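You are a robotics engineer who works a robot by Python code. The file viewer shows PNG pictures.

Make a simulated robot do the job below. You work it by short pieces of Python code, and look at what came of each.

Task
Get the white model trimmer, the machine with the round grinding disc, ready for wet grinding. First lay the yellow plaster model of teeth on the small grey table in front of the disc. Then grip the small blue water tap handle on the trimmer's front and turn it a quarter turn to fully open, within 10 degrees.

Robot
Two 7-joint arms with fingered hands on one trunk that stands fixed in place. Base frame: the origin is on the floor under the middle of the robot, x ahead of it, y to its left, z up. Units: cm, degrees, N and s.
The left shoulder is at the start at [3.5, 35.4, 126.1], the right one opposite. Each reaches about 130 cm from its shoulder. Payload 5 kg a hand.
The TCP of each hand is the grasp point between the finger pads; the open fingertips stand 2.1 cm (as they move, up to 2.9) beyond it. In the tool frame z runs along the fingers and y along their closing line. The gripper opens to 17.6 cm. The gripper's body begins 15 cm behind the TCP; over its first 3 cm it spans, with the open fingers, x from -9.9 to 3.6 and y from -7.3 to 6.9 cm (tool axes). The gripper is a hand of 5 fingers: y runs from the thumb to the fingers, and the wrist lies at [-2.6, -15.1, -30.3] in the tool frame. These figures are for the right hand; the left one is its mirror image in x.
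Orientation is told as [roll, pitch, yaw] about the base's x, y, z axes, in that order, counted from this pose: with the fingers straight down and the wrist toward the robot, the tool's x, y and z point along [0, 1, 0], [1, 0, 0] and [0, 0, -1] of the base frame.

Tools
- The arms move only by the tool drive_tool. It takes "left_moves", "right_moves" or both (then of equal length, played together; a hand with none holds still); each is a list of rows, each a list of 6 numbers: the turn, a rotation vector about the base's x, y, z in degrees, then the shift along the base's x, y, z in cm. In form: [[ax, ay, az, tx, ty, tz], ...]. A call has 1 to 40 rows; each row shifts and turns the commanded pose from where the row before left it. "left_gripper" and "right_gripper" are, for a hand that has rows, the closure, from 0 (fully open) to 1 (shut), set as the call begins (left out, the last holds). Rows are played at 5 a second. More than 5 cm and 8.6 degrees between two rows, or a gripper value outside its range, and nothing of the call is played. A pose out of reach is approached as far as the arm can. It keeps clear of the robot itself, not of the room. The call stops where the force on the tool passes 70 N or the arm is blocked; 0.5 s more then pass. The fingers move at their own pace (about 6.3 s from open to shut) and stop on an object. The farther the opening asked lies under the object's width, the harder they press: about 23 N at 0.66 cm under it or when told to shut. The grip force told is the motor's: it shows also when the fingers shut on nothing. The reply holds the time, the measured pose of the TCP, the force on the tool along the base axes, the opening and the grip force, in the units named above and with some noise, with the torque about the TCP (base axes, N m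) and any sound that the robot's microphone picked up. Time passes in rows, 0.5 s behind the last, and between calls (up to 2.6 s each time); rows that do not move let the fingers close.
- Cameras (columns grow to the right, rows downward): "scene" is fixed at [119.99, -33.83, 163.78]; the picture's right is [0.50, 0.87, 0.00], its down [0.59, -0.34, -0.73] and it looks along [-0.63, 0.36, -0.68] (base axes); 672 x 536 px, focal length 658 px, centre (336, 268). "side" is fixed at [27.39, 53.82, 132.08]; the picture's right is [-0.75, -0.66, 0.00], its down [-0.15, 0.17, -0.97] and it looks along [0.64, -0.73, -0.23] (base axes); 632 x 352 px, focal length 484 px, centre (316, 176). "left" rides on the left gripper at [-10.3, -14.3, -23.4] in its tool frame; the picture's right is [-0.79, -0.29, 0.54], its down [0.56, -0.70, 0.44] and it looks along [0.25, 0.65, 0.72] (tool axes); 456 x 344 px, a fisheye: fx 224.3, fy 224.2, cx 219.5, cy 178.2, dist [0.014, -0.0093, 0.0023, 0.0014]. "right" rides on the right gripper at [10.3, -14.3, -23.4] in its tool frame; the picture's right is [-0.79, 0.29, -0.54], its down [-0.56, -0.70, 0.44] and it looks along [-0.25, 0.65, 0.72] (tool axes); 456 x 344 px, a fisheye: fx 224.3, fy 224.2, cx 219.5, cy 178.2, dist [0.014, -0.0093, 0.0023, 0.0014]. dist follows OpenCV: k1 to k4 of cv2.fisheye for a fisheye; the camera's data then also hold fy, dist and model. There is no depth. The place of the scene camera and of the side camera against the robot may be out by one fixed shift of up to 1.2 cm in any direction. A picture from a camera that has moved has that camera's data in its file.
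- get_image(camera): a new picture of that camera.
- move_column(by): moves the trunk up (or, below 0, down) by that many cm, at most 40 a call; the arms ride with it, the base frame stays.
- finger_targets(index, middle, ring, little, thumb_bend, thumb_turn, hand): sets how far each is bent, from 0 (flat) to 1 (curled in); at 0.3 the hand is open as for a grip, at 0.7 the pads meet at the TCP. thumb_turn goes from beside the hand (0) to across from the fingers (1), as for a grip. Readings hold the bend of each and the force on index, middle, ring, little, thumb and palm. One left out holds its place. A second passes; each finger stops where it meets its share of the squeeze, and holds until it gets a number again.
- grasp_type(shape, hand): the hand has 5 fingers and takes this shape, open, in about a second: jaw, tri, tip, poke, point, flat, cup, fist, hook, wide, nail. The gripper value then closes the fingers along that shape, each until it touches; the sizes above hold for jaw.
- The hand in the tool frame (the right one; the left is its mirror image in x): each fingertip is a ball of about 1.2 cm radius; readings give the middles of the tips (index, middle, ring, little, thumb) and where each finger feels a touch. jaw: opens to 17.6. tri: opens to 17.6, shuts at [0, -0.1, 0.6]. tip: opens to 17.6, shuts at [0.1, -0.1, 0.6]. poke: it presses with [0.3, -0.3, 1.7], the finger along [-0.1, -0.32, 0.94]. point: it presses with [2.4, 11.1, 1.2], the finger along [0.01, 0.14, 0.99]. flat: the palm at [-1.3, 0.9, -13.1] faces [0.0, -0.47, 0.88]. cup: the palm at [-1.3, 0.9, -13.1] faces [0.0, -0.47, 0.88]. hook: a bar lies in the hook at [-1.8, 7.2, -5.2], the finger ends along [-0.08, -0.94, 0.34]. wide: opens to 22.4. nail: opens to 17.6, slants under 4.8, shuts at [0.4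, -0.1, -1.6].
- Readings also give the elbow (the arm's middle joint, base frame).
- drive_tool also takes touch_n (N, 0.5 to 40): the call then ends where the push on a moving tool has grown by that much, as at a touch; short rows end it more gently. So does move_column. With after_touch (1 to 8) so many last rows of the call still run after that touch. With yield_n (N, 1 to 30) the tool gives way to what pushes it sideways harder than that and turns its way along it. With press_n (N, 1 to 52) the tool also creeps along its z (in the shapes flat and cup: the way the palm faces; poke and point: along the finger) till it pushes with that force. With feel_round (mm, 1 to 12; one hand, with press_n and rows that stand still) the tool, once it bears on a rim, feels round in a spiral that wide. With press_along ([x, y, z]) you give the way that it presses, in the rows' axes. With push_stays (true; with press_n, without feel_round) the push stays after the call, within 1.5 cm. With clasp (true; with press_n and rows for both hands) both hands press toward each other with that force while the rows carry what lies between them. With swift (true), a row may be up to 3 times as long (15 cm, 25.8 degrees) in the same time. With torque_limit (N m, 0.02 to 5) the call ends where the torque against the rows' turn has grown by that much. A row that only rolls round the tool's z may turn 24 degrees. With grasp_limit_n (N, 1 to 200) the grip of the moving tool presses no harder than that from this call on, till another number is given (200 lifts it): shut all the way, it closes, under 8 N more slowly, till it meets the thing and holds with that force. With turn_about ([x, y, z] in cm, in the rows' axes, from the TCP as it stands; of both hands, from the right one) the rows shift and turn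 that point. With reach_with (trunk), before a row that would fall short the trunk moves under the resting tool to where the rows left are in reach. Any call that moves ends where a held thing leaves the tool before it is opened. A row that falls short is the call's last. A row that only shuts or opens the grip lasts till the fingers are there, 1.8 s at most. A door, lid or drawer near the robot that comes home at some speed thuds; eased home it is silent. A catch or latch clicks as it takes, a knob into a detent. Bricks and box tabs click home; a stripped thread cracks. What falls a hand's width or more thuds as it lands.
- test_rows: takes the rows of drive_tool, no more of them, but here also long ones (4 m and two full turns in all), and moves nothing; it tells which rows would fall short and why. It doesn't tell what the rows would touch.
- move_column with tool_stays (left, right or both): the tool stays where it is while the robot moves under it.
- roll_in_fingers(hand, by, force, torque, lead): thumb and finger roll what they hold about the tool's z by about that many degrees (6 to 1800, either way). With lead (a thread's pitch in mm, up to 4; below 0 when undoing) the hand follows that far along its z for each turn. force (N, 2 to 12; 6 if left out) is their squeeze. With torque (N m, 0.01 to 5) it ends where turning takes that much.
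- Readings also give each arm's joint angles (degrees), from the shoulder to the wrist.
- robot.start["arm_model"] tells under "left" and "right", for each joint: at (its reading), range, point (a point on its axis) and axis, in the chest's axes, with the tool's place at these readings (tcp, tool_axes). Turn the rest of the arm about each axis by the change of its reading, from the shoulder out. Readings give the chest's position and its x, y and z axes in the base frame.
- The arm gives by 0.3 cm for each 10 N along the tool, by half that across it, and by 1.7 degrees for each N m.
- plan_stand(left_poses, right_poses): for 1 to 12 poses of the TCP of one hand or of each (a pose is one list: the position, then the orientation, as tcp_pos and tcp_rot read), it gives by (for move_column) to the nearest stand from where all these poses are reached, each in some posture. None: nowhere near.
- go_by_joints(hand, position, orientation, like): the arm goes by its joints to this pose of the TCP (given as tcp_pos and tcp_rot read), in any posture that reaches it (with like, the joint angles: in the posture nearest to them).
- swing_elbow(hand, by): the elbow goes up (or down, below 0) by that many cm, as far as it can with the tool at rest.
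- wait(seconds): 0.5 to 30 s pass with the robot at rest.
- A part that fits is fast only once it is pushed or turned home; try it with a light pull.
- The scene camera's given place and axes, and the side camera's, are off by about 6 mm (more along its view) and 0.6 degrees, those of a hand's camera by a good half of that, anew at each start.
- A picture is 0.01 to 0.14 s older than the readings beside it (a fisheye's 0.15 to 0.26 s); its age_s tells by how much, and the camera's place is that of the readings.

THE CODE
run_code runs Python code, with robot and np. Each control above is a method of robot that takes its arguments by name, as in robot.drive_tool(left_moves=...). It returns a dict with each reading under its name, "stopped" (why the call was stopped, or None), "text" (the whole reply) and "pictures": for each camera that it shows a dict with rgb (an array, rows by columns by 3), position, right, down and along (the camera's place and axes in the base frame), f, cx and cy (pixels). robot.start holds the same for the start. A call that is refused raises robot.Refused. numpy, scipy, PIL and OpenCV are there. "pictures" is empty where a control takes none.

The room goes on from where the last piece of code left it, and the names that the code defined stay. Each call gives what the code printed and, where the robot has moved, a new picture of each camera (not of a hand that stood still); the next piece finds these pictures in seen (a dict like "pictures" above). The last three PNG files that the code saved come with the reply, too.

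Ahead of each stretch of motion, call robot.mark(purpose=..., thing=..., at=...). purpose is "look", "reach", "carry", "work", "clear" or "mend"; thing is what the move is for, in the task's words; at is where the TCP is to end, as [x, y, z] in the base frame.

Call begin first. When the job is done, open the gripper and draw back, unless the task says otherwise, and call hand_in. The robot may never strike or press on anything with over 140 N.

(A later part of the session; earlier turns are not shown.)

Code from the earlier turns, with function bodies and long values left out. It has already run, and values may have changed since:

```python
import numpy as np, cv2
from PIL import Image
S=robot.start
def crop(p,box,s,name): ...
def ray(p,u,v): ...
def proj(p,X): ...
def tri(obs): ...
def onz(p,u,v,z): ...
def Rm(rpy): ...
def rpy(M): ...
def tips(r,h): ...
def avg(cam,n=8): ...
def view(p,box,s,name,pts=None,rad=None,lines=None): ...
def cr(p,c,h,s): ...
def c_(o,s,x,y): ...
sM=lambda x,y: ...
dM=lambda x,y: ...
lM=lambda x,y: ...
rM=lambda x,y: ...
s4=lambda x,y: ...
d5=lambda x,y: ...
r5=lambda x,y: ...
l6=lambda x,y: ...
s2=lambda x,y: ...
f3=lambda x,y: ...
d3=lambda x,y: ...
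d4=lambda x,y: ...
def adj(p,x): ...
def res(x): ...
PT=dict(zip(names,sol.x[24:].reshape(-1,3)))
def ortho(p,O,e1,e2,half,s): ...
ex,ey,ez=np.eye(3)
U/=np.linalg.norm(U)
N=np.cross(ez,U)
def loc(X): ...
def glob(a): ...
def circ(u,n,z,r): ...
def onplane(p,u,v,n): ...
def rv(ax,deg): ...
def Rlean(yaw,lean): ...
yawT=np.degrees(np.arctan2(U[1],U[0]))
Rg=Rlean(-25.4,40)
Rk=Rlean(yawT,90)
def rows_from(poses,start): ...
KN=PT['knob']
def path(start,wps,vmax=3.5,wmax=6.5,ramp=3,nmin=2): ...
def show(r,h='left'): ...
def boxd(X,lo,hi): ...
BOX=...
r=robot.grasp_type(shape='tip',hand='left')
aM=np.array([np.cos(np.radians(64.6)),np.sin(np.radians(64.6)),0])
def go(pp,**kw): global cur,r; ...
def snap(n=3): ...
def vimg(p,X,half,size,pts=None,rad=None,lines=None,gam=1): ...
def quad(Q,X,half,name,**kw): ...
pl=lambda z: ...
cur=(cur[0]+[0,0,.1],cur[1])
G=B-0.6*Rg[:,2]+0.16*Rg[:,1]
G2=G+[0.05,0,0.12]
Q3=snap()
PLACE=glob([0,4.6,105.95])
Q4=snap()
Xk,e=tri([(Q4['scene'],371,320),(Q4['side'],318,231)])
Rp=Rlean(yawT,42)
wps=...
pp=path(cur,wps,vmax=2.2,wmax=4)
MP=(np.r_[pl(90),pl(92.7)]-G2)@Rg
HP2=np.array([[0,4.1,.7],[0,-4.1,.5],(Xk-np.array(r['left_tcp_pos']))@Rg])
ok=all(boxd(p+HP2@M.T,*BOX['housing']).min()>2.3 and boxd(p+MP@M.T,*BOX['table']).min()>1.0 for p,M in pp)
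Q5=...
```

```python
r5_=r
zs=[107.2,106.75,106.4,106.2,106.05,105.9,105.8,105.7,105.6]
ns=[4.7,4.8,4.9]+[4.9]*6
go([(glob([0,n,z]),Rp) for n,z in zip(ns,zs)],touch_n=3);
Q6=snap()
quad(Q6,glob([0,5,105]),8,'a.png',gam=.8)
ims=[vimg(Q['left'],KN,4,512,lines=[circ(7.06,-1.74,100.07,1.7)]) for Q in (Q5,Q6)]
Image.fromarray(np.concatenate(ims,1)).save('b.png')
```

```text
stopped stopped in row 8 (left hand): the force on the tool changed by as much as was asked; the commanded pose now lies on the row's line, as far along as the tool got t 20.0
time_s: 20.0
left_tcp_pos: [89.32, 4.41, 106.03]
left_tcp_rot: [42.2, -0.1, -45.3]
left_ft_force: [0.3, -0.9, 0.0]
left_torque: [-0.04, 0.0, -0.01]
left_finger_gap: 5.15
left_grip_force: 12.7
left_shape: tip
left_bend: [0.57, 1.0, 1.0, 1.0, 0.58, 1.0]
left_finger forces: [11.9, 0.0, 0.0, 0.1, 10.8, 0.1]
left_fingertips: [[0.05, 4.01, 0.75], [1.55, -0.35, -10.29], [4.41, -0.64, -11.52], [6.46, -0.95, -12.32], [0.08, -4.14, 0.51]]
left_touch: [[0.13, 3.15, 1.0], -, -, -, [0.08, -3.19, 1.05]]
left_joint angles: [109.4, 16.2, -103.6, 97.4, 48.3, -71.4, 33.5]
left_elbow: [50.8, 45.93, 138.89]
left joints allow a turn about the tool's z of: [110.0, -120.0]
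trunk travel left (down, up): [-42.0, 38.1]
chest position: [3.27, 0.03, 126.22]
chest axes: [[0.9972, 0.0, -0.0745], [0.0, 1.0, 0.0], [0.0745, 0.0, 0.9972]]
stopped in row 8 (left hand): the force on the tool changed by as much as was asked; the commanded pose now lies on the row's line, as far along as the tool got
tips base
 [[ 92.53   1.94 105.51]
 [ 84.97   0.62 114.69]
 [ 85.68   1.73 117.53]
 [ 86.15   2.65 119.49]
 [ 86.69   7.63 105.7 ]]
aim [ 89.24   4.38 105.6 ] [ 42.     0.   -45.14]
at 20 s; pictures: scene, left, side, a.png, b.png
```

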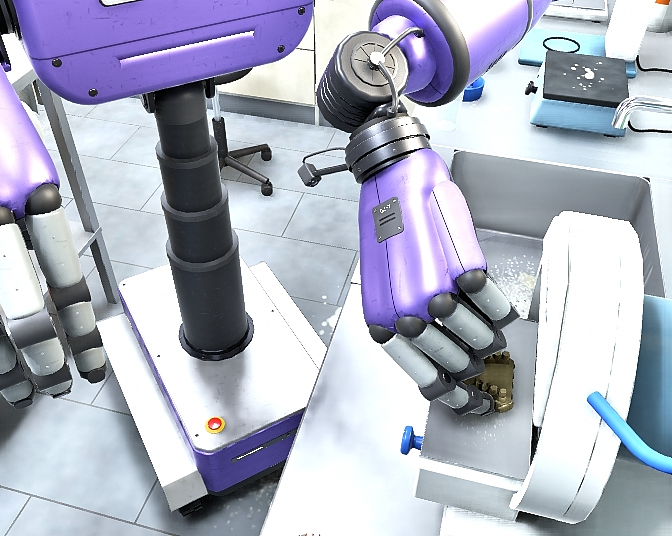

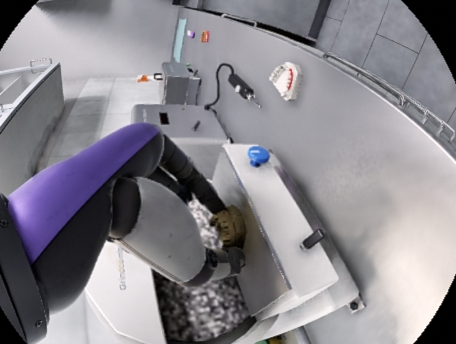

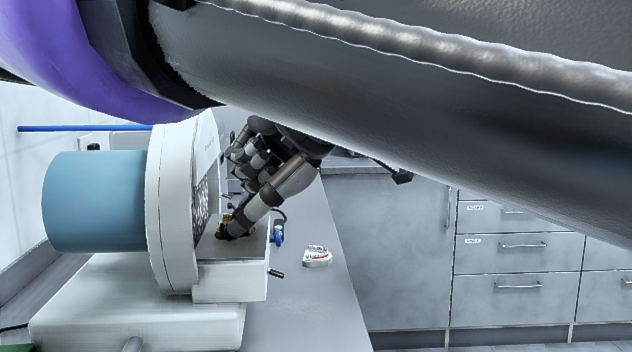

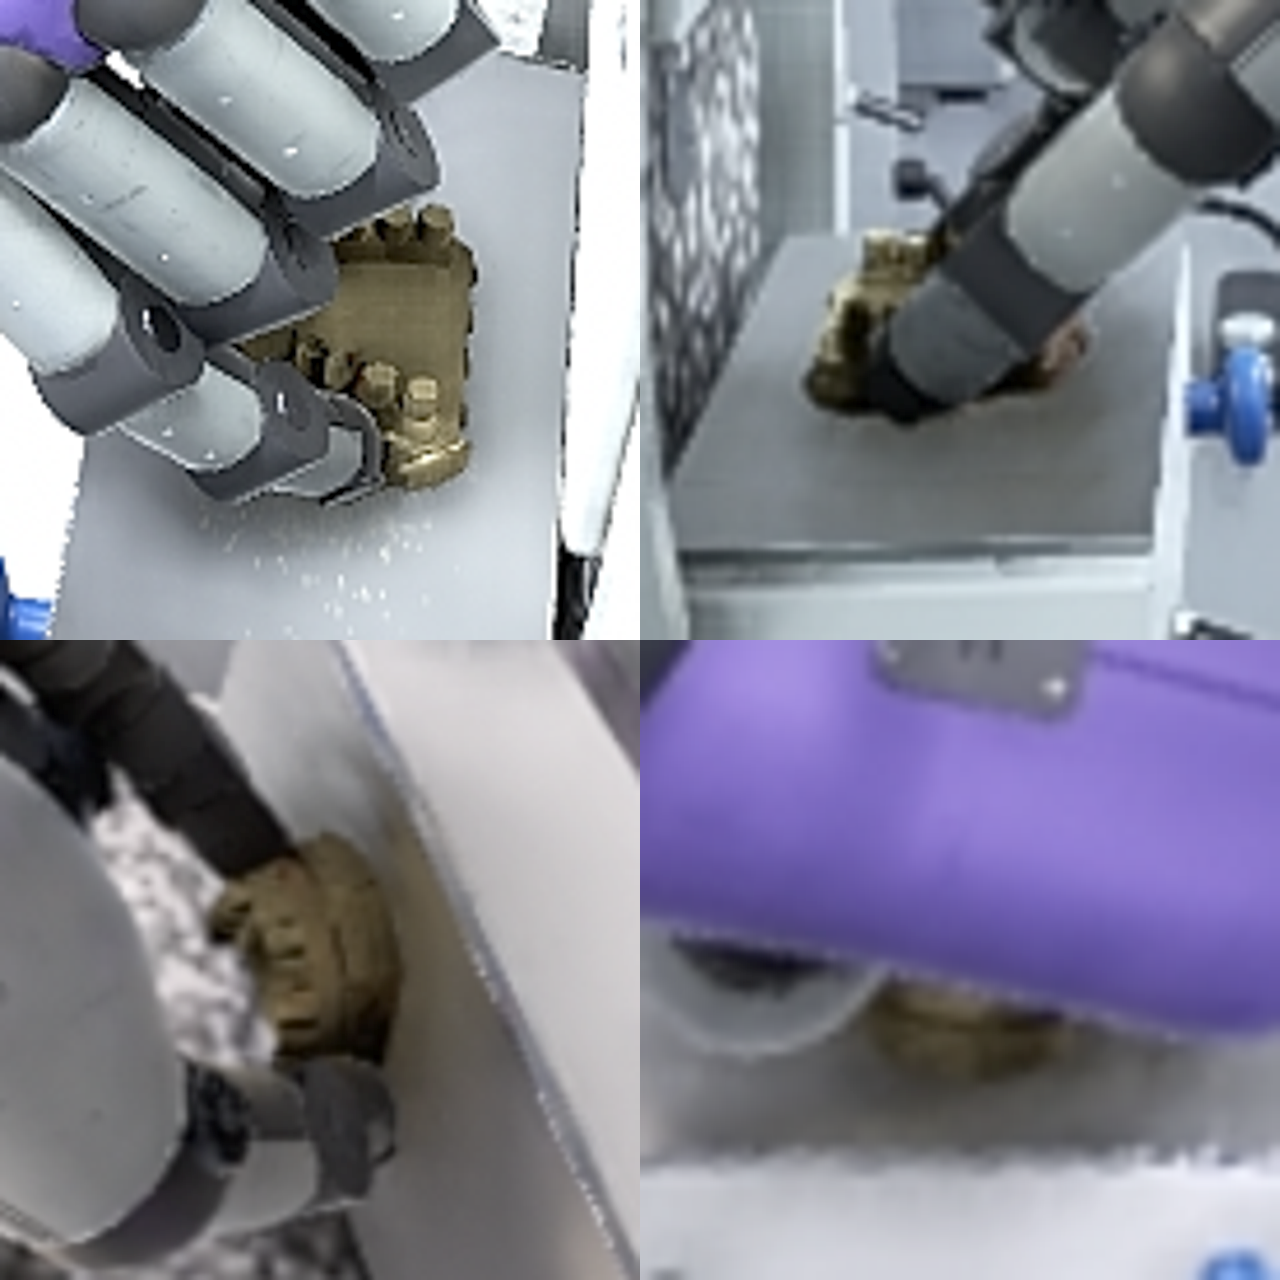

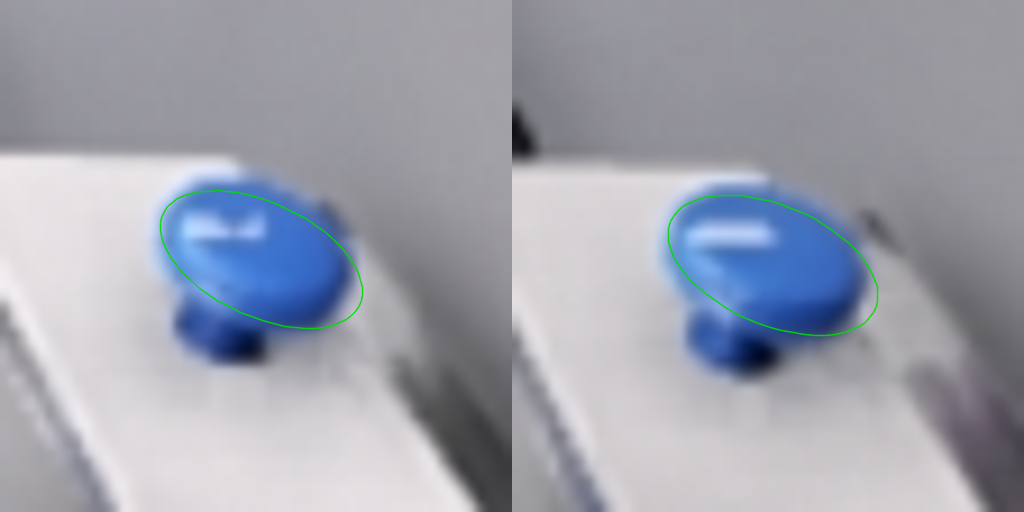

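```python
r6=r
robot.mark(purpose='clear',thing='yellow plaster model of teeth',at=[float(a) for a in cur[0]])
go([cur]*3,left_gripper=0.53)
KN=PT['knob']+[0,0,0.1]
Rs=rv(-N,-30)@Rk
preK=KN-3.9*N
cur=(np.array(r['left_tcp_pos']),Rm(r['left_tcp_rot']))
wps=[(glob([0,1.6,108.8]),Rlean(yawT,48)),(glob([2.2,-4,107.8]),rv(-N,-7)@Rlean(yawT,65)),(glob([5.5,-6.2,103]),rv(-N,-22)@Rlean(yawT,83)),(preK,Rs)]
pp=path(cur,wps,vmax=2.0,wmax=5.5)
BOX['model']=([-3.8,2,103.8],[3.8,8.6,106.6]);BOX['knob']=([5.3,-2.5,98.4],[8.8,0,101.9])
HP3=np.array([[0,5.5,.7],[0,-5.8,.5],[0,6.5,-3],[0,-6.5,-3]])
RH=np.r_[tips(r,'right'),[[62,-33,127],[64,-32,135],[54.9,-23.4,142.9]]]
for p,M in pp:
    W=p+np.array([[2.6,-15.1,-30.3],[2.6,-18.8,-34.4],[8,-7,-21],[8,5,-12]])@M.T
    print(loc(p),{k:round(float(boxd(p+HP3@M.T,*b).min()-1.3),1) for k,b in BOX.items()},round(np.linalg.norm(W[:,None]-RH,axis=2).min(),1))
print(robot.test_rows(left_moves=rows_from(pp+[(KN-.6*N,Rs)]+[(KN-.6*N,rv(-N,a)@Rs) for a in (25,50,75,100)],cur))['text'])
```

```text
stopped None t 21.7
time_s: 21.7
left_tcp_pos: [89.31, 4.39, 106.02]
left_tcp_rot: [42.2, 0.0, -45.3]
left_ft_force: [0.7, 0.7, 0.4]
left_mean force: [-0.01, 0.07, 0.56]
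left_torque: [0.05, 0.01, 0.0]
left_finger_gap: 8.36
left_grip_force: 0.2
left_shape: tip
left_bend: [0.51, 0.93, 0.95, 0.96, 0.51, 1.0]
left_finger forces: [0.0, 0.1, 0.1, 0.0, 0.3, 0.0]
left_fingertips: [[-0.09, 5.35, 0.7], [1.52, -0.72, -8.31], [4.26, -1.21, -9.71], [6.36, -1.5, -10.89], [0.0, -5.6, 0.52]]
left_joint angles: [109.4, 16.1, -103.6, 97.3, 48.4, -71.4, 33.4]
left_elbow: [50.88, 45.75, 138.86]
left joints allow a turn about the tool's z of: [110.0, -120.0]
trunk travel left (down, up): [-42.0, 38.1]
chest position: [3.28, 0.02, 126.22]
chest axes: [[0.9972, 0.0, -0.0745], [0.0, 1.0, 0.0001], [0.0745, -0.0001, 0.9972]]
tips base
 [[ 93.36   0.87 105.44]
 [ 85.64   1.77 113.2 ]
 [ 86.07   2.88 116.07]
 [ 86.4    3.62 118.36]
 [ 85.62   8.62 105.63]]
aim [ 89.32   4.41 106.03] [ 42.2  -0.1 -45.3]
[ -0.01   4.65 106.41] {'housing': 3.0, 'table': 0.8, 'switch': 6.1, 'counter': 14.6, 'model': 0.4, 'knob': 5.2} 28.2
[ -0.09   4.02 107.17] {'housing': 3.6, 'table': 1.6, 'switch': 6.3, 'counter': 15.4, 'model': 0.3, 'knob': 5.3} 27.3
[ -0.13   2.96 108.21] {'housing': 4.6, 'table': 2.7, 'switch': 6.7, 'counter': 16.5, 'model': 0.6, 'knob': 5.5} 25.8
[  0.09   1.14 108.79] {'housing': 6.4, 'table': 3.2, 'switch': 6.8, 'counter': 17.0, 'model': 1.2, 'knob': 5.3} 23.3
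[  0.62  -0.77 108.61] {'housing': 8.3, 'table': 2.9, 'switch': 6.7, 'counter': 16.7, 'model': 2.0, 'knob': 4.8} 21.1
[  1.25  -2.44 108.3 ] {'housing': 10.0, 'table': 2.9, 'switch': 6.7, 'counter': 16.3, 'model': 3.2, 'knob': 4.4} 19.8
[  1.99  -3.76 107.91] {'housing': 11.2, 'table': 3.2, 'switch': 6.9, 'counter': 15.7, 'model': 4.3, 'knob': 3.8} 19.5
[  2.85  -4.61 107.29] {'housing': 12.0, 'table': 3.3, 'switch': 7.0, 'counter': 14.8, 'model': 5.0, 'knob': 3.2} 18.3
[  3.69  -5.27 106.29] {'housing': 12.7, 'table': 3.4, 'switch': 7.0, 'counter': 13.6, 'model': 5.5, 'knob': 2.3} 16.5
[  4.47  -5.77 105.05] {'housing': 13.2, 'table': 3.8, 'switch': 7.0, 'counter': 12.1, 'model': 6.0, 'knob': 1.8} 15.4
[  5.17  -6.1  103.72] {'housing': 13.5, 'table': 4.1, 'switch': 7.0, 'counter': 10.4, 'model': 6.3, 'knob': 2.0} 15.0
[  5.81  -6.2  102.39] {'housing': 13.6, 'table': 4.2, 'switch': 7.2, 'counter': 8.7, 'model': 6.4, 'knob': 2.3} 14.8
[  6.42  -6.   101.31] {'housing': 13.4, 'table': 4.0, 'switch': 7.4, 'counter': 7.2, 'model': 6.2, 'knob': 2.5} 15.1
[  6.85  -5.77 100.55] {'housing': 13.2, 'table': 3.8, 'switch': 7.6, 'counter': 6.1, 'model': 6.0, 'knob': 2.6} 15.5
[  7.06  -5.64 100.17] {'housing': 13.0, 'table': 3.6, 'switch': 7.8, 'counter': 5.6, 'model': 5.9, 'knob': 2.7} 15.7
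every row is in reach
left fingertips at the last pose, as now bent (base frame): [[90.8, -6.6, 105.2], [81.9, -10.4, 100.0], [78.9, -9.5, 100.5], [76.6, -8.8, 101.0], [88.0, -4.0, 94.9]]
at 22 s; pictures: scene, left, side
```

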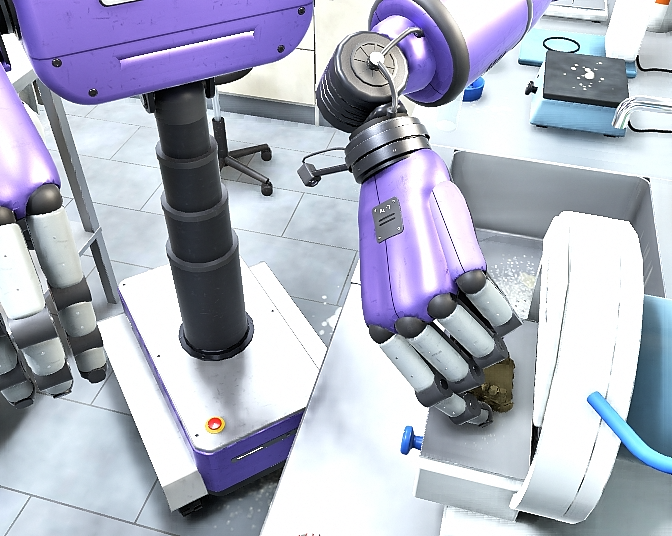

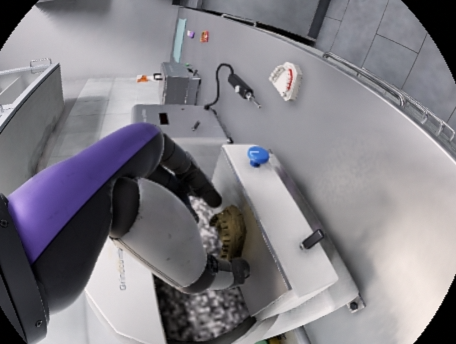

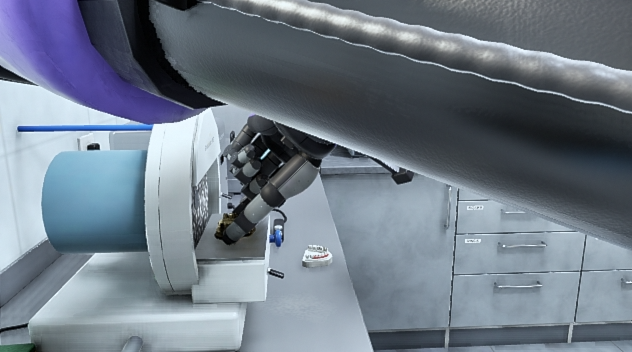

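```python
robot.mark(purpose='reach',thing='small blue water tap handle',at=[float(a) for a in KN-.65*N])
go(pp)
Q7=snap();r7=r
quad(Q7,KN-2*N,7.5,'a.png',pts=tips(r,'left')[[0,4]],rad=1.2,lines=[circ(7.06,-1.74,100.17,1.7)],gam=.8)
ims=[ortho(Q['left'],glob([7.06,-2.35,100.17]),U,ez,3,80) for Q in (Q5,Q6,Q7)]
Image.fromarray(np.concatenate(ims,1)).save('b.png')
```

```text
stopped None t 25.2
time_s: 25.2
left_tcp_pos: [86.61, -8.05, 100.08]
left_tcp_rot: [89.8, 30.1, -44.9]
left_ft_force: [0.0, -0.4, -0.3]
left_torque: [0.02, -0.03, -0.05]
left_finger_gap: 8.37
left_grip_force: 0.0
left_shape: tip
left_bend: [0.51, 0.93, 0.95, 0.96, 0.51, 1.0]
left_finger forces: [0.0, 0.0, 0.0, 0.0, 0.0, 0.0]
left_fingertips: [[0.01, 5.37, 0.55], [1.52, -0.72, -8.31], [4.33, -1.28, -9.72], [6.43, -1.41, -10.74], [0.0, -5.6, 0.52]]
left_joint angles: [92.1, -10.4, -106.8, 80.0, 21.4, -96.5, -5.0]
left_elbow: [52.25, 22.64, 123.91]
left joints allow a turn about the tool's z of: [50.0, -100.0]
trunk travel left (down, up): [-42.0, 38.1]
chest position: [3.26, 0.01, 126.24]
chest axes: [[0.9972, 0.0, -0.0743], [0.0, 1.0, 0.0001], [0.0743, -0.0002, 0.9972]]
tips base
 [[ 90.29 -10.94  97.39]
 [ 80.86 -14.04 101.78]
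 [ 80.53 -15.69 104.5 ]
 [ 80.48 -17.07 106.38]
 [ 83.54  -4.26 102.89]]
aim [ 86.74  -8.06 100.17] [ 90.    30.   -45.14]
at 25 s; pictures: scene, left, side, a.png, b.png
```

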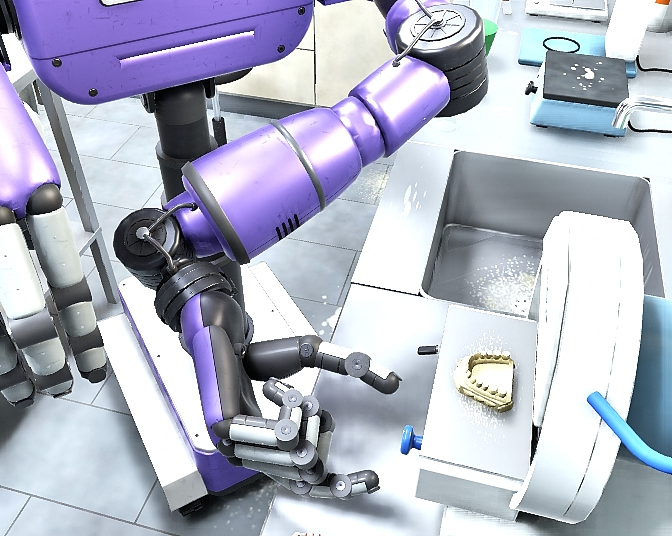

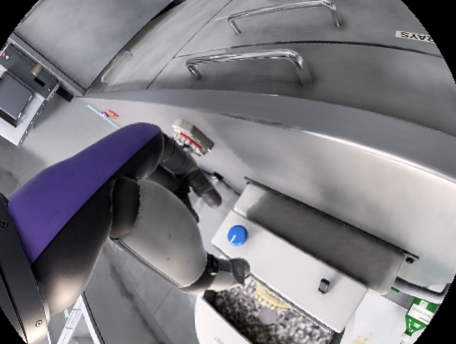

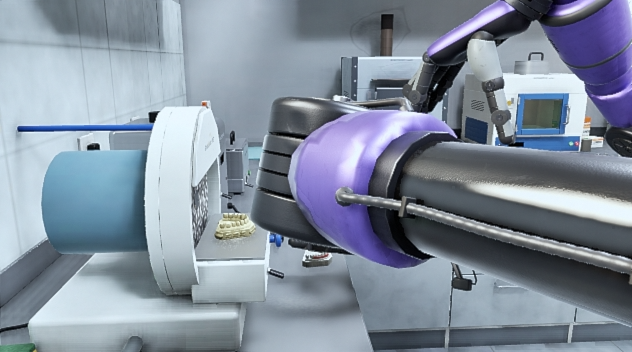

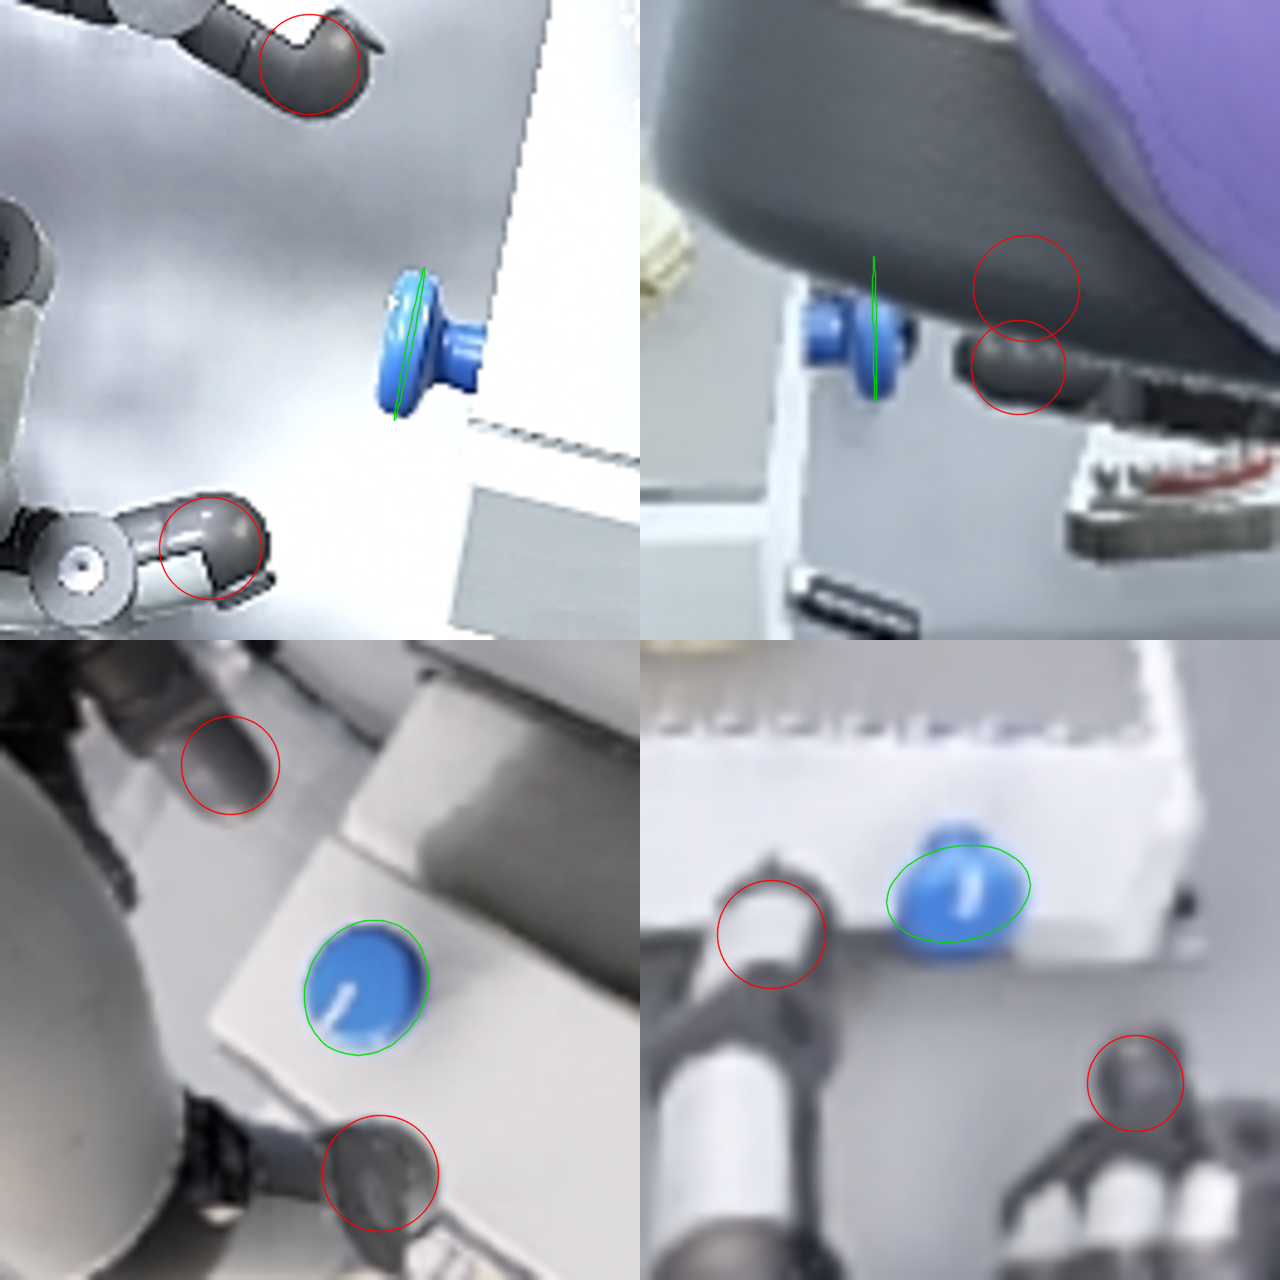

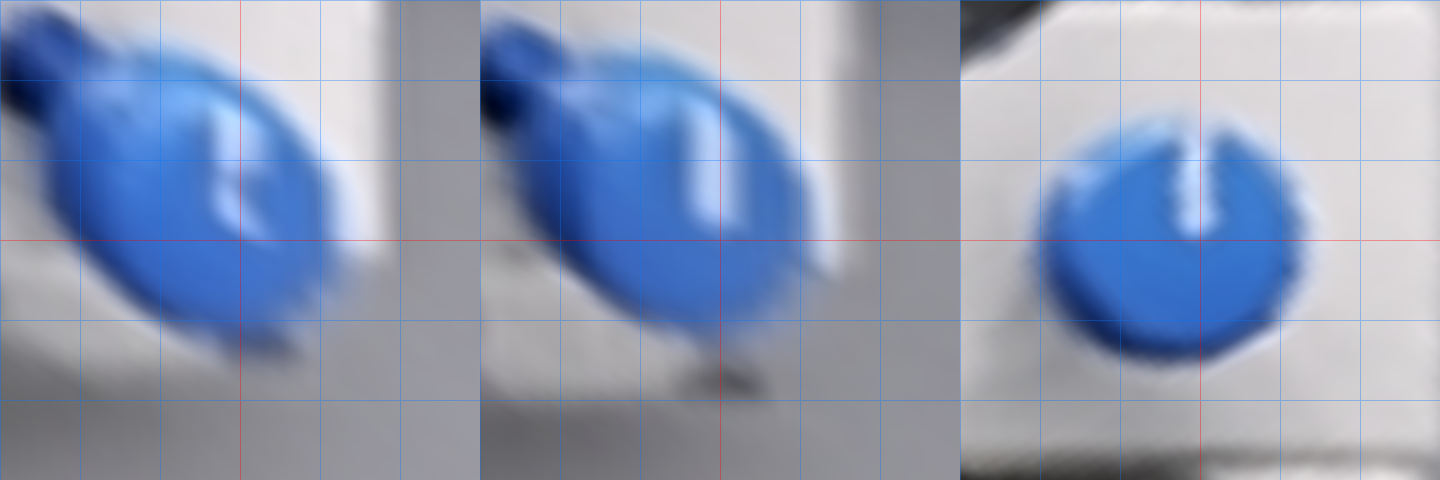

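```python
KN=glob([7.03,-1.78,100.17])
cur=((cur[0]+np.array(r['left_tcp_pos']))/2,cur[1])
GK=KN-0.66*N+0.11*Rs[:,1]
pp=path(cur,[(GK,Rs)],vmax=0.6,ramp=1)
go(pp,left_gripper=0.73,touch_n=4)
Q8=snap()
quad(Q8,KN-1*N,5,'a.png',pts=tips(r,'left')[[0,4]],rad=1.2,gam=.8)
print(loc(tips(r,'left')[[0,4]]))
```

```text
stopped None t 27.2
time_s: 27.2
left_tcp_pos: [89.08, -5.95, 100.2]
left_tcp_rot: [89.6, 30.1, -45.0]
left_ft_force: [-0.2, 0.1, 0.6]
left_torque: [-0.04, 0.01, -0.01]
left_finger_gap: 4.57
left_grip_force: 0.1
left_shape: tip
left_bend: [0.59, 0.93, 0.95, 0.96, 0.59, 1.0]
left_finger forces: [0.0, 0.0, 0.0, 0.0, 0.1, 0.0]
left_fingertips: [[-0.14, 3.61, 0.71], [1.62, -0.69, -8.32], [4.29, -1.22, -9.65], [6.36, -1.41, -10.81], [-0.04, -3.75, 0.53]]
left_joint angles: [83.7, -6.3, -96.8, 79.7, 9.6, -96.5, -14.7]
left_elbow: [52.06, 26.37, 117.45]
left joints allow a turn about the tool's z of: [50.0, -110.0]
trunk travel left (down, up): [-42.0, 38.1]
chest position: [3.35, 0.05, 126.17]
chest axes: [[0.9972, 0.0, -0.0742], [0.0, 1.0, 0.0002], [0.0742, -0.0002, 0.9972]]
tips base
 [[ 91.74  -7.61  98.26]
 [ 83.38 -12.   102.  ]
 [ 83.08 -13.55 104.58]
 [ 82.89 -14.98 106.47]
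 [ 87.14  -3.27 102.04]]
aim [ 89.06  -5.85 100.11] [ 90.    30.   -45.14]
[[ 10.25  -1.78  98.26]
 [  3.94  -1.98 102.04]]
at 27 s; pictures: scene, left, side, a.png
```

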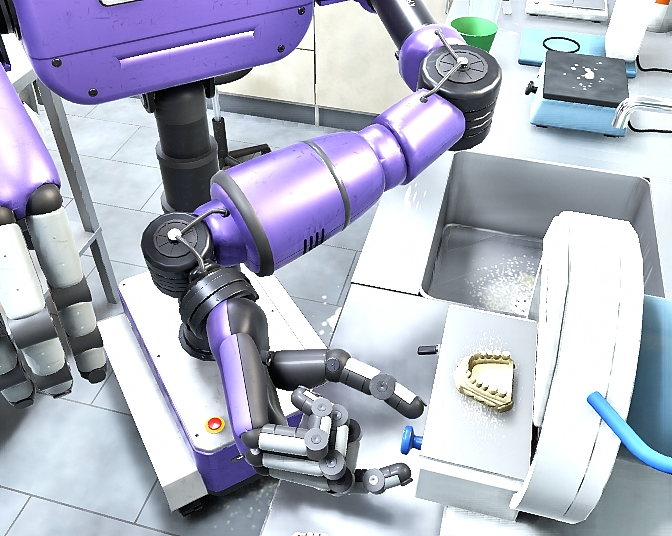

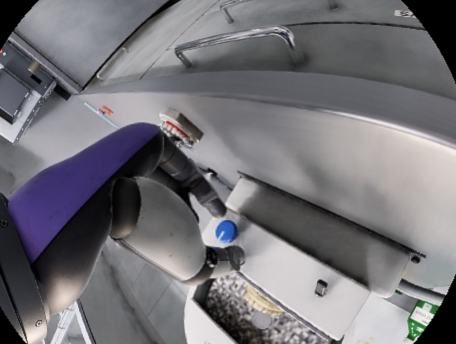

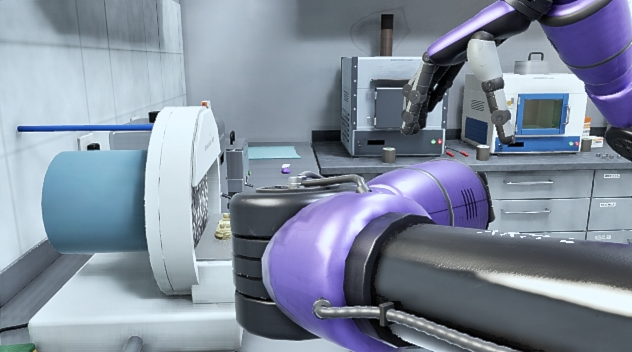

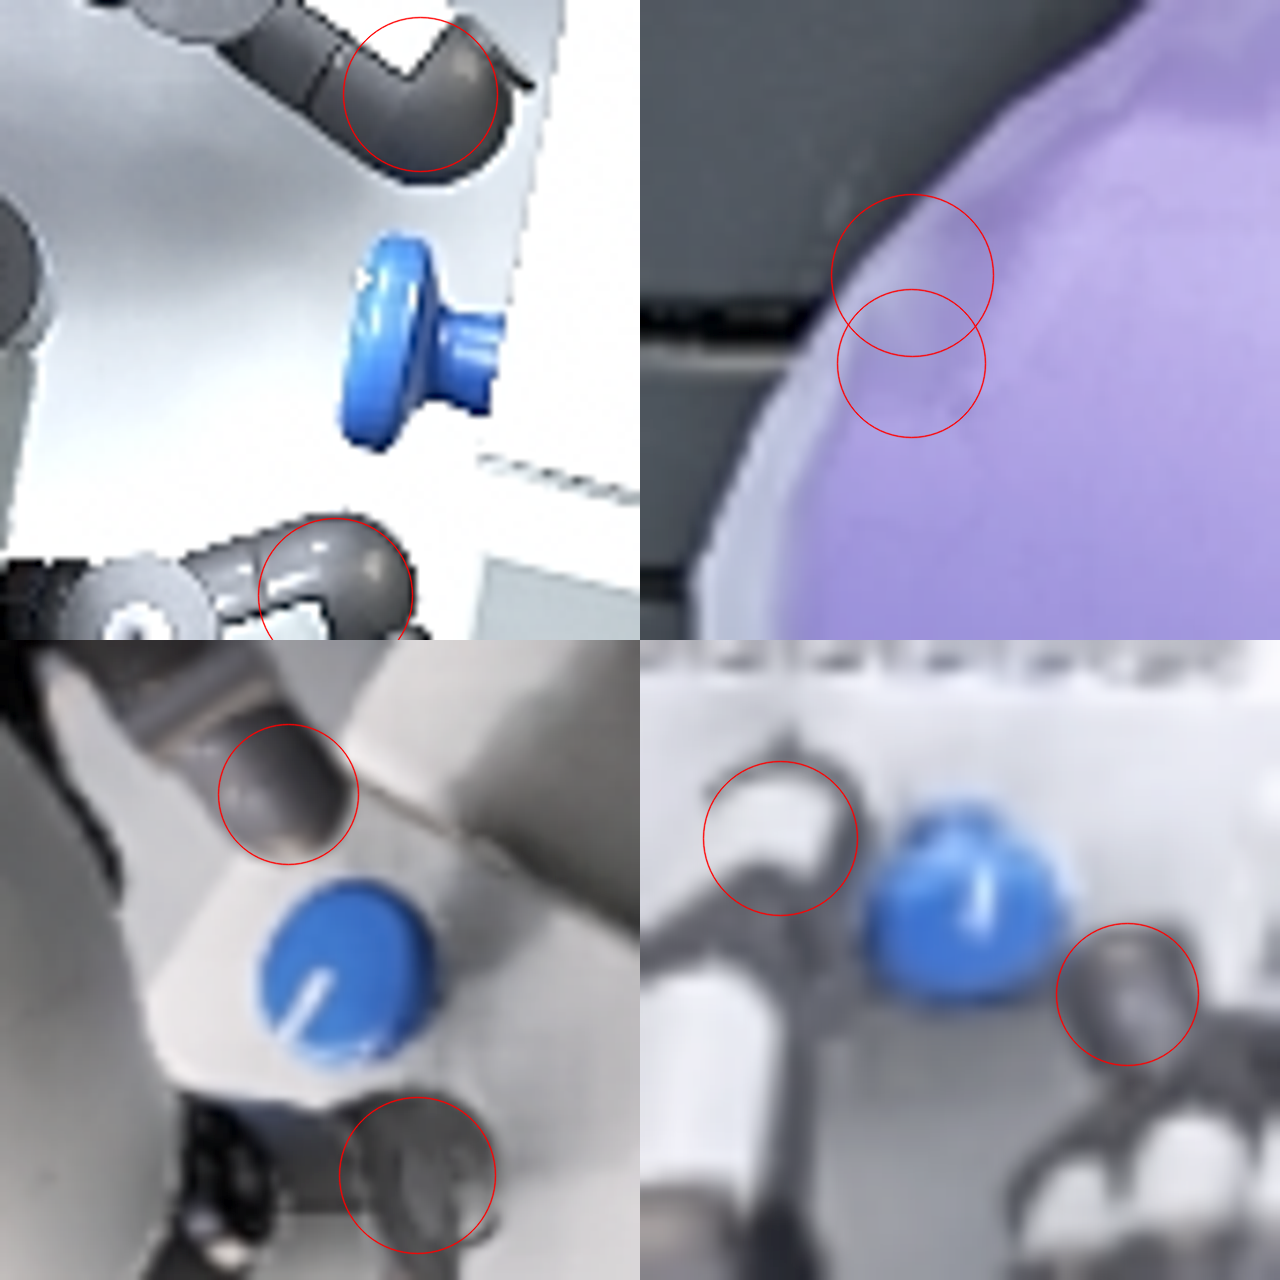

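```python
go([cur]*6,left_gripper=1.0,grasp_limit_n=16)
Q9=snap();r9=r
quad(Q9,KN-1*N,5,'a.png',gam=.8)
print(loc(tips(r,'left')[[0,4]]))
```

```text
stopped None t 29.5
time_s: 29.5
left_tcp_pos: [89.07, -5.78, 100.06]
left_tcp_rot: [89.7, 30.2, -45.0]
left_ft_force: [0.0, 0.7, 0.0]
left_mean force: [0.35, 0.29, 0.07]
left_torque: [-0.05, 0.05, 0.02]
left_finger_gap: 2.58
left_grip_force: 16.4
left_shape: tip
left_bend: [0.64, 1.0, 1.0, 1.0, 0.64, 1.0]
left_finger forces: [14.4, 0.1, 0.1, 0.0, 13.9, 0.0]
left_fingertips: [[-0.15, 2.45, 0.66], [1.51, -0.48, -10.18], [4.38, -0.78, -11.41], [6.42, -0.96, -12.31], [-0.02, -2.65, 0.48]]
left_touch: [[-0.1, 1.48, 0.93], -, -, -, [0.07, -1.66, 0.85]]
left_joint angles: [83.7, -6.3, -96.9, 79.7, 9.6, -96.5, -14.7]
left_elbow: [52.06, 26.37, 117.45]
left joints allow a turn about the tool's z of: [50.0, -110.0]
trunk travel left (down, up): [-42.0, 38.1]
chest position: [3.39, 0.06, 126.16]
chest axes: [[0.9972, 0.0, -0.0746], [0.0, 1.0, 0.0], [0.0746, 0.0, 0.9972]]
tips base
 [[ 90.98  -6.76  98.69]
 [ 82.14 -13.24 101.65]
 [ 82.12 -14.93 104.29]
 [ 82.11 -16.18 106.15]
 [ 87.78  -3.81 101.37]]
aim [ 89.06  -5.85 100.11] [ 90.    30.   -45.14]
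[[  9.12  -1.72  98.69]
 [  4.78  -1.91 101.37]]
at 30 s; pictures: scene, left, side, a.png
```

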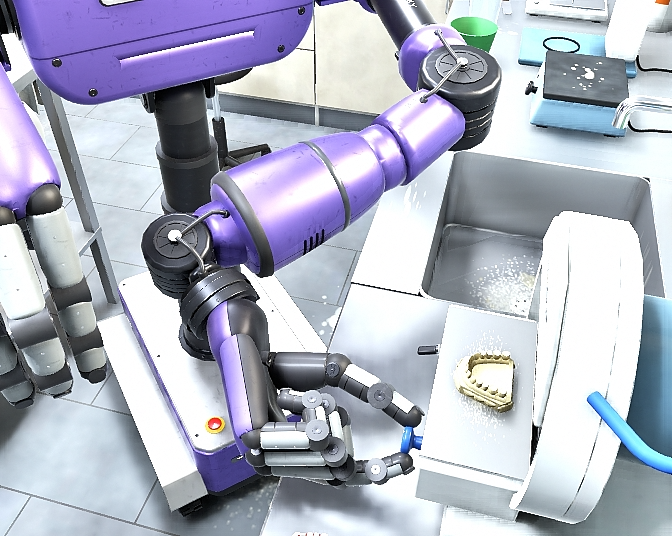

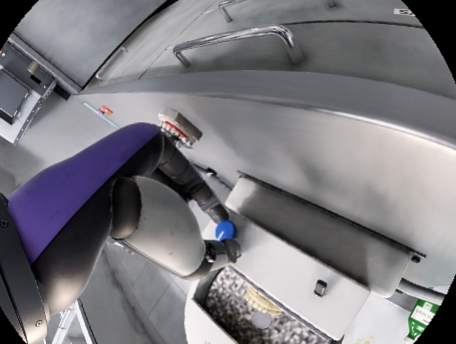

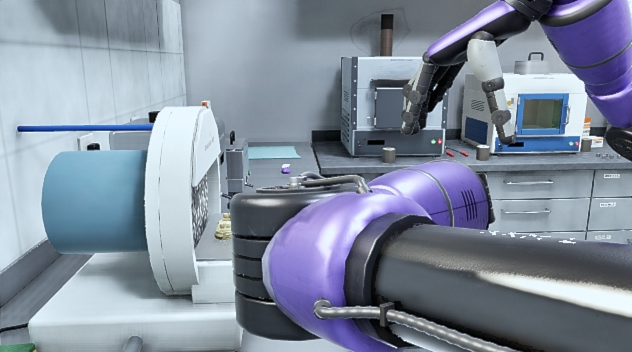

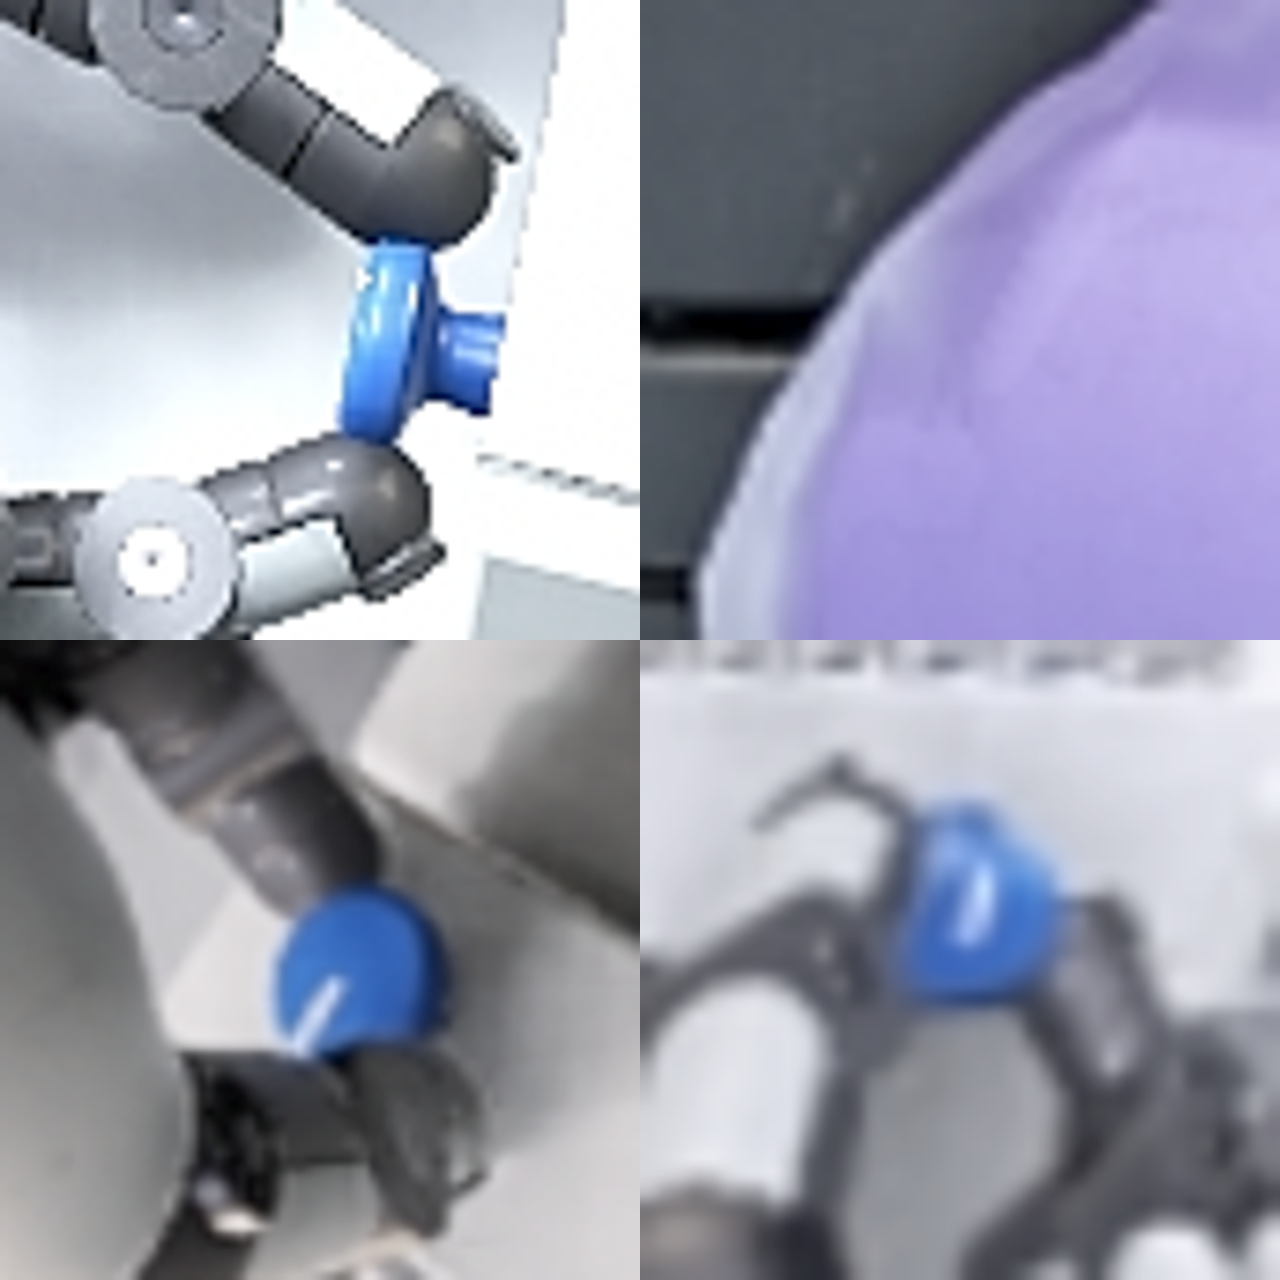

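```python
def kp(a):
    Q=rv(-N,a);return (KN+Q@(GK-KN),Q@Rs)
robot.mark(purpose='work',thing='small blue water tap handle',at=[float(a) for a in kp(90)[0]])
go([kp(a) for a in (1.5,3.5,6,9,12,16,20)],torque_limit=0.25)
def handang(r):
    y=Rm(r['left_tcp_rot'])[:,1];return np.degrees(np.arctan2(y@ez,y@U))+30
def kview(Q,name):
    ims=[ortho(Q[c],glob([7.03,-2.35,100.17]),U,ez,3,80) for c in ('left','right')]+[vimg(Q['scene'],KN,4,480)]
    Image.fromarray(np.concatenate(ims,1)).save(name)
Q10=snap();kview(Q10,'a.png');print(handang(r),'torque',-np.array(r['left_torque'])@N)
```

```text
stopped None t 31.2
time_s: 31.2
left_tcp_pos: [89.11, -5.93, 100.05]
left_tcp_rot: [89.4, 10.3, -45.4]
left_ft_force: [-3.6, -2.9, 1.3]
left_torque: [0.04, 0.13, -0.07]
left_finger_gap: 2.55
left_grip_force: 16.2
left_shape: tip
left_bend: [0.65, 1.0, 1.0, 1.0, 0.64, 1.0]
left_finger forces: [14.4, 0.0, 0.0, 0.1, 14.5, 0.1]
left_fingertips: [[-0.27, 2.32, 0.66], [1.5, -0.4, -10.26], [4.24, -0.8, -11.4], [6.42, -0.96, -12.31], [0.4, -2.73, 0.45]]
left_touch: [[-0.17, 1.39, 1.05], -, -, -, [0.22, -1.74, 0.92]]
left_joint angles: [75.6, -3.5, -93.0, 83.2, -11.3, -95.5, -3.3]
left_elbow: [50.8, 28.96, 110.65]
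left joints allow a turn about the tool's z of: [70.0, -90.0]
trunk travel left (down, up): [-42.0, 38.1]
chest position: [3.38, -0.02, 126.16]
chest axes: [[0.9972, 0.0, -0.0746], [0.0, 1.0, 0.0002], [0.0746, -0.0002, 0.9972]]
tips base
 [[ 91.15  -7.06  99.36]
 [ 81.74 -13.05 101.7 ]
 [ 81.02 -13.9  104.48]
 [ 80.55 -14.69 106.66]
 [ 87.6   -3.75 100.93]]
aim [ 89.07  -5.86 100.15] [ 90.    10.   -45.14]
19.699895132159227 torque -0.12005380931917761
at 31 s; pictures: scene, left, side, a.png
```

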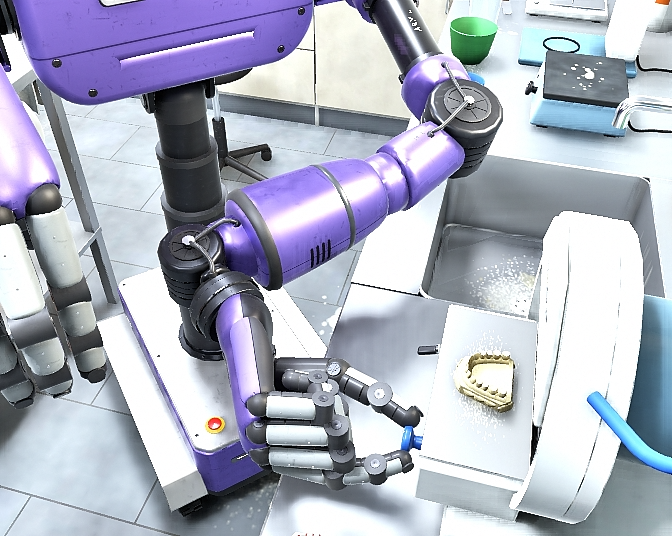

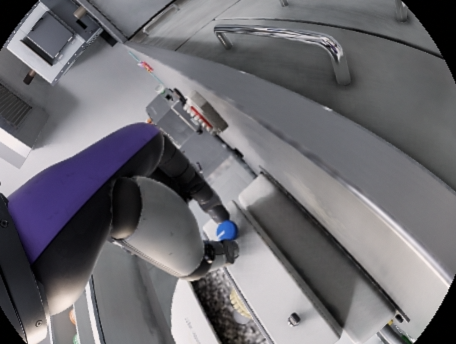

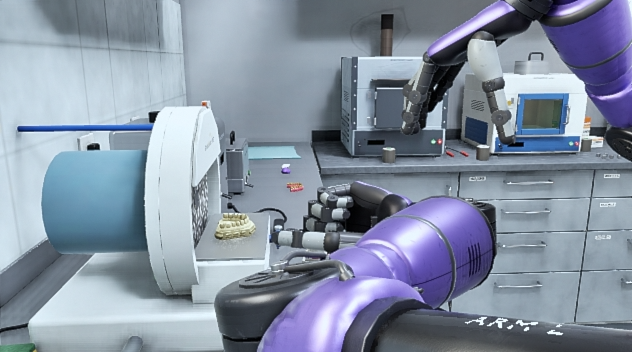

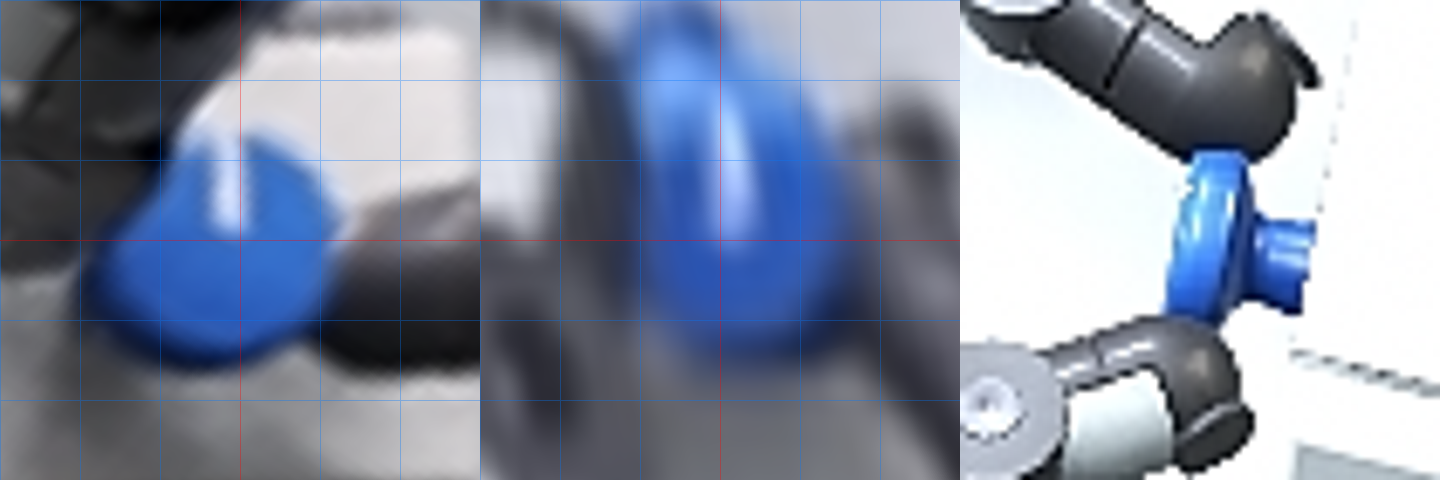

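```python
def markang(p,dbg=False):
    s=40;half=2.2;n=int(2*half*s);g=(np.arange(n)+.5)/s-half
    a,b=np.meshgrid(g,-g)
    X=glob([7.03,-2.35,100.17])+a.reshape(-1,1)*U+b.reshape(-1,1)*ez
    uv=proj(p,X).astype(np.float32).reshape(n,n,2)
    im=cv2.remap(p['rgb'],uv[...,0],uv[...,1],cv2.INTER_CUBIC).astype(np.float32)
    w=im[...,0]
    best=[]
    from scipy.ndimage import map_coordinates as mc
    t=np.linspace(0.1,1.1,21)
    def sc_(x):
        cx,cy,th=x;d=np.array([-np.sin(np.radians(th)),np.cos(np.radians(th))]);e=np.array([d[1],-d[0]])
        f=lambda o,t=t:mc(w,[(half-(cy+t*d[1]+o*e[1]))*s-.5,(cx+t*d[0]+o*e[0]+half)*s-.5],order=1).mean()
        return -((f(0)+f(.07)+f(-.07))/3-(f(.33)+f(-.33)+f(.25)+f(-.25))/4-0.2*f(0,np.array([-.2,-.3])))
    from scipy.optimize import minimize
    c=min(((cx,cy,th) for cx in (-.3,-.15,0,.15,.3) for cy in (-.3,-.15,0,.15,.3) for th in range(-120,121,8)),key=sc_)
    o=minimize(sc_,c,method='Nelder-Mead',options=dict(initial_simplex=np.array(c)+np.r_[[[0,0,0]],np.diag([.1,.1,5])]))
    return o.x,round(-o.fun)
for Q in (Q6,Q7,Q8,Q9,Q10): print(markang(Q['left']),markang(Q['right']))
AM=S['arm_model']['left']
def fk(q,r):
    M=np.eye(3);t=np.zeros(3);pts=[];axs=[]
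    for i in range(7):
        p=np.array(AM['point'][i]);ax=np.array(AM['axis'][i]);pts.append(M@p+t);axs.append(M@ax)
        Ri=rv(ax,q[i]-AM['at'][i]);t=M@(p-Ri@p)+t;M=M@Ri
    Cc=np.array(r['chest axes']).T;c=np.array(r['chest position'])
    return c+Cc@(M@np.array(AM['tcp'])+t),Cc@M@np.array(AM['tool_axes']).T,c+np.array(pts)@Cc.T,np.array(axs)@Cc.T
p_,M_,J_,_=fk(r['left_joint angles'],r);print(p_,rpy(M_),J_[3],r['left_tcp_pos'],r['left_tcp_rot'],r['left_elbow'])
print(loc(J_))
```

```text
(array([-0.04,  0.21,  1.45]), 46) (array([ 0.13,  0.01, -1.  ]), 53)
(array([-0.03,  0.06,  0.  ]), 78) (array([ 0.13, -0.06, -0.95]), 44)
(array([0.11, 0.11, 1.59]), 89) (array([0.28, 0.29, 7.14]), 62)
(array([-0.07,  0.08,  1.43]), 88) (array([ 0.31,  0.31, 10.53]), 52)
(array([-0.11,  0.09,  1.93]), 87) (array([ 0.29,  0.33, 10.81]), 55)
[ 87.63  -5.97 101.41] [ 90.02   9.67 -45.23] [ 50.7   28.68 110.72] [89.11, -5.93, 100.05] [89.4, 10.3, -45.4] [50.8, 28.96, 110.65]
[[-76.36 -40.01 126.1 ]
 [-82.43 -33.97 126.1 ]
 [-71.75 -24.53 121.52]
 [-44.41  -5.28 110.72]
 [-31.27 -12.62 108.62]
 [ -8.27 -33.79 106.52]
 [ -5.   -29.4  105.97]]
at 31 s; pictures: none, as the robot has not moved
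```

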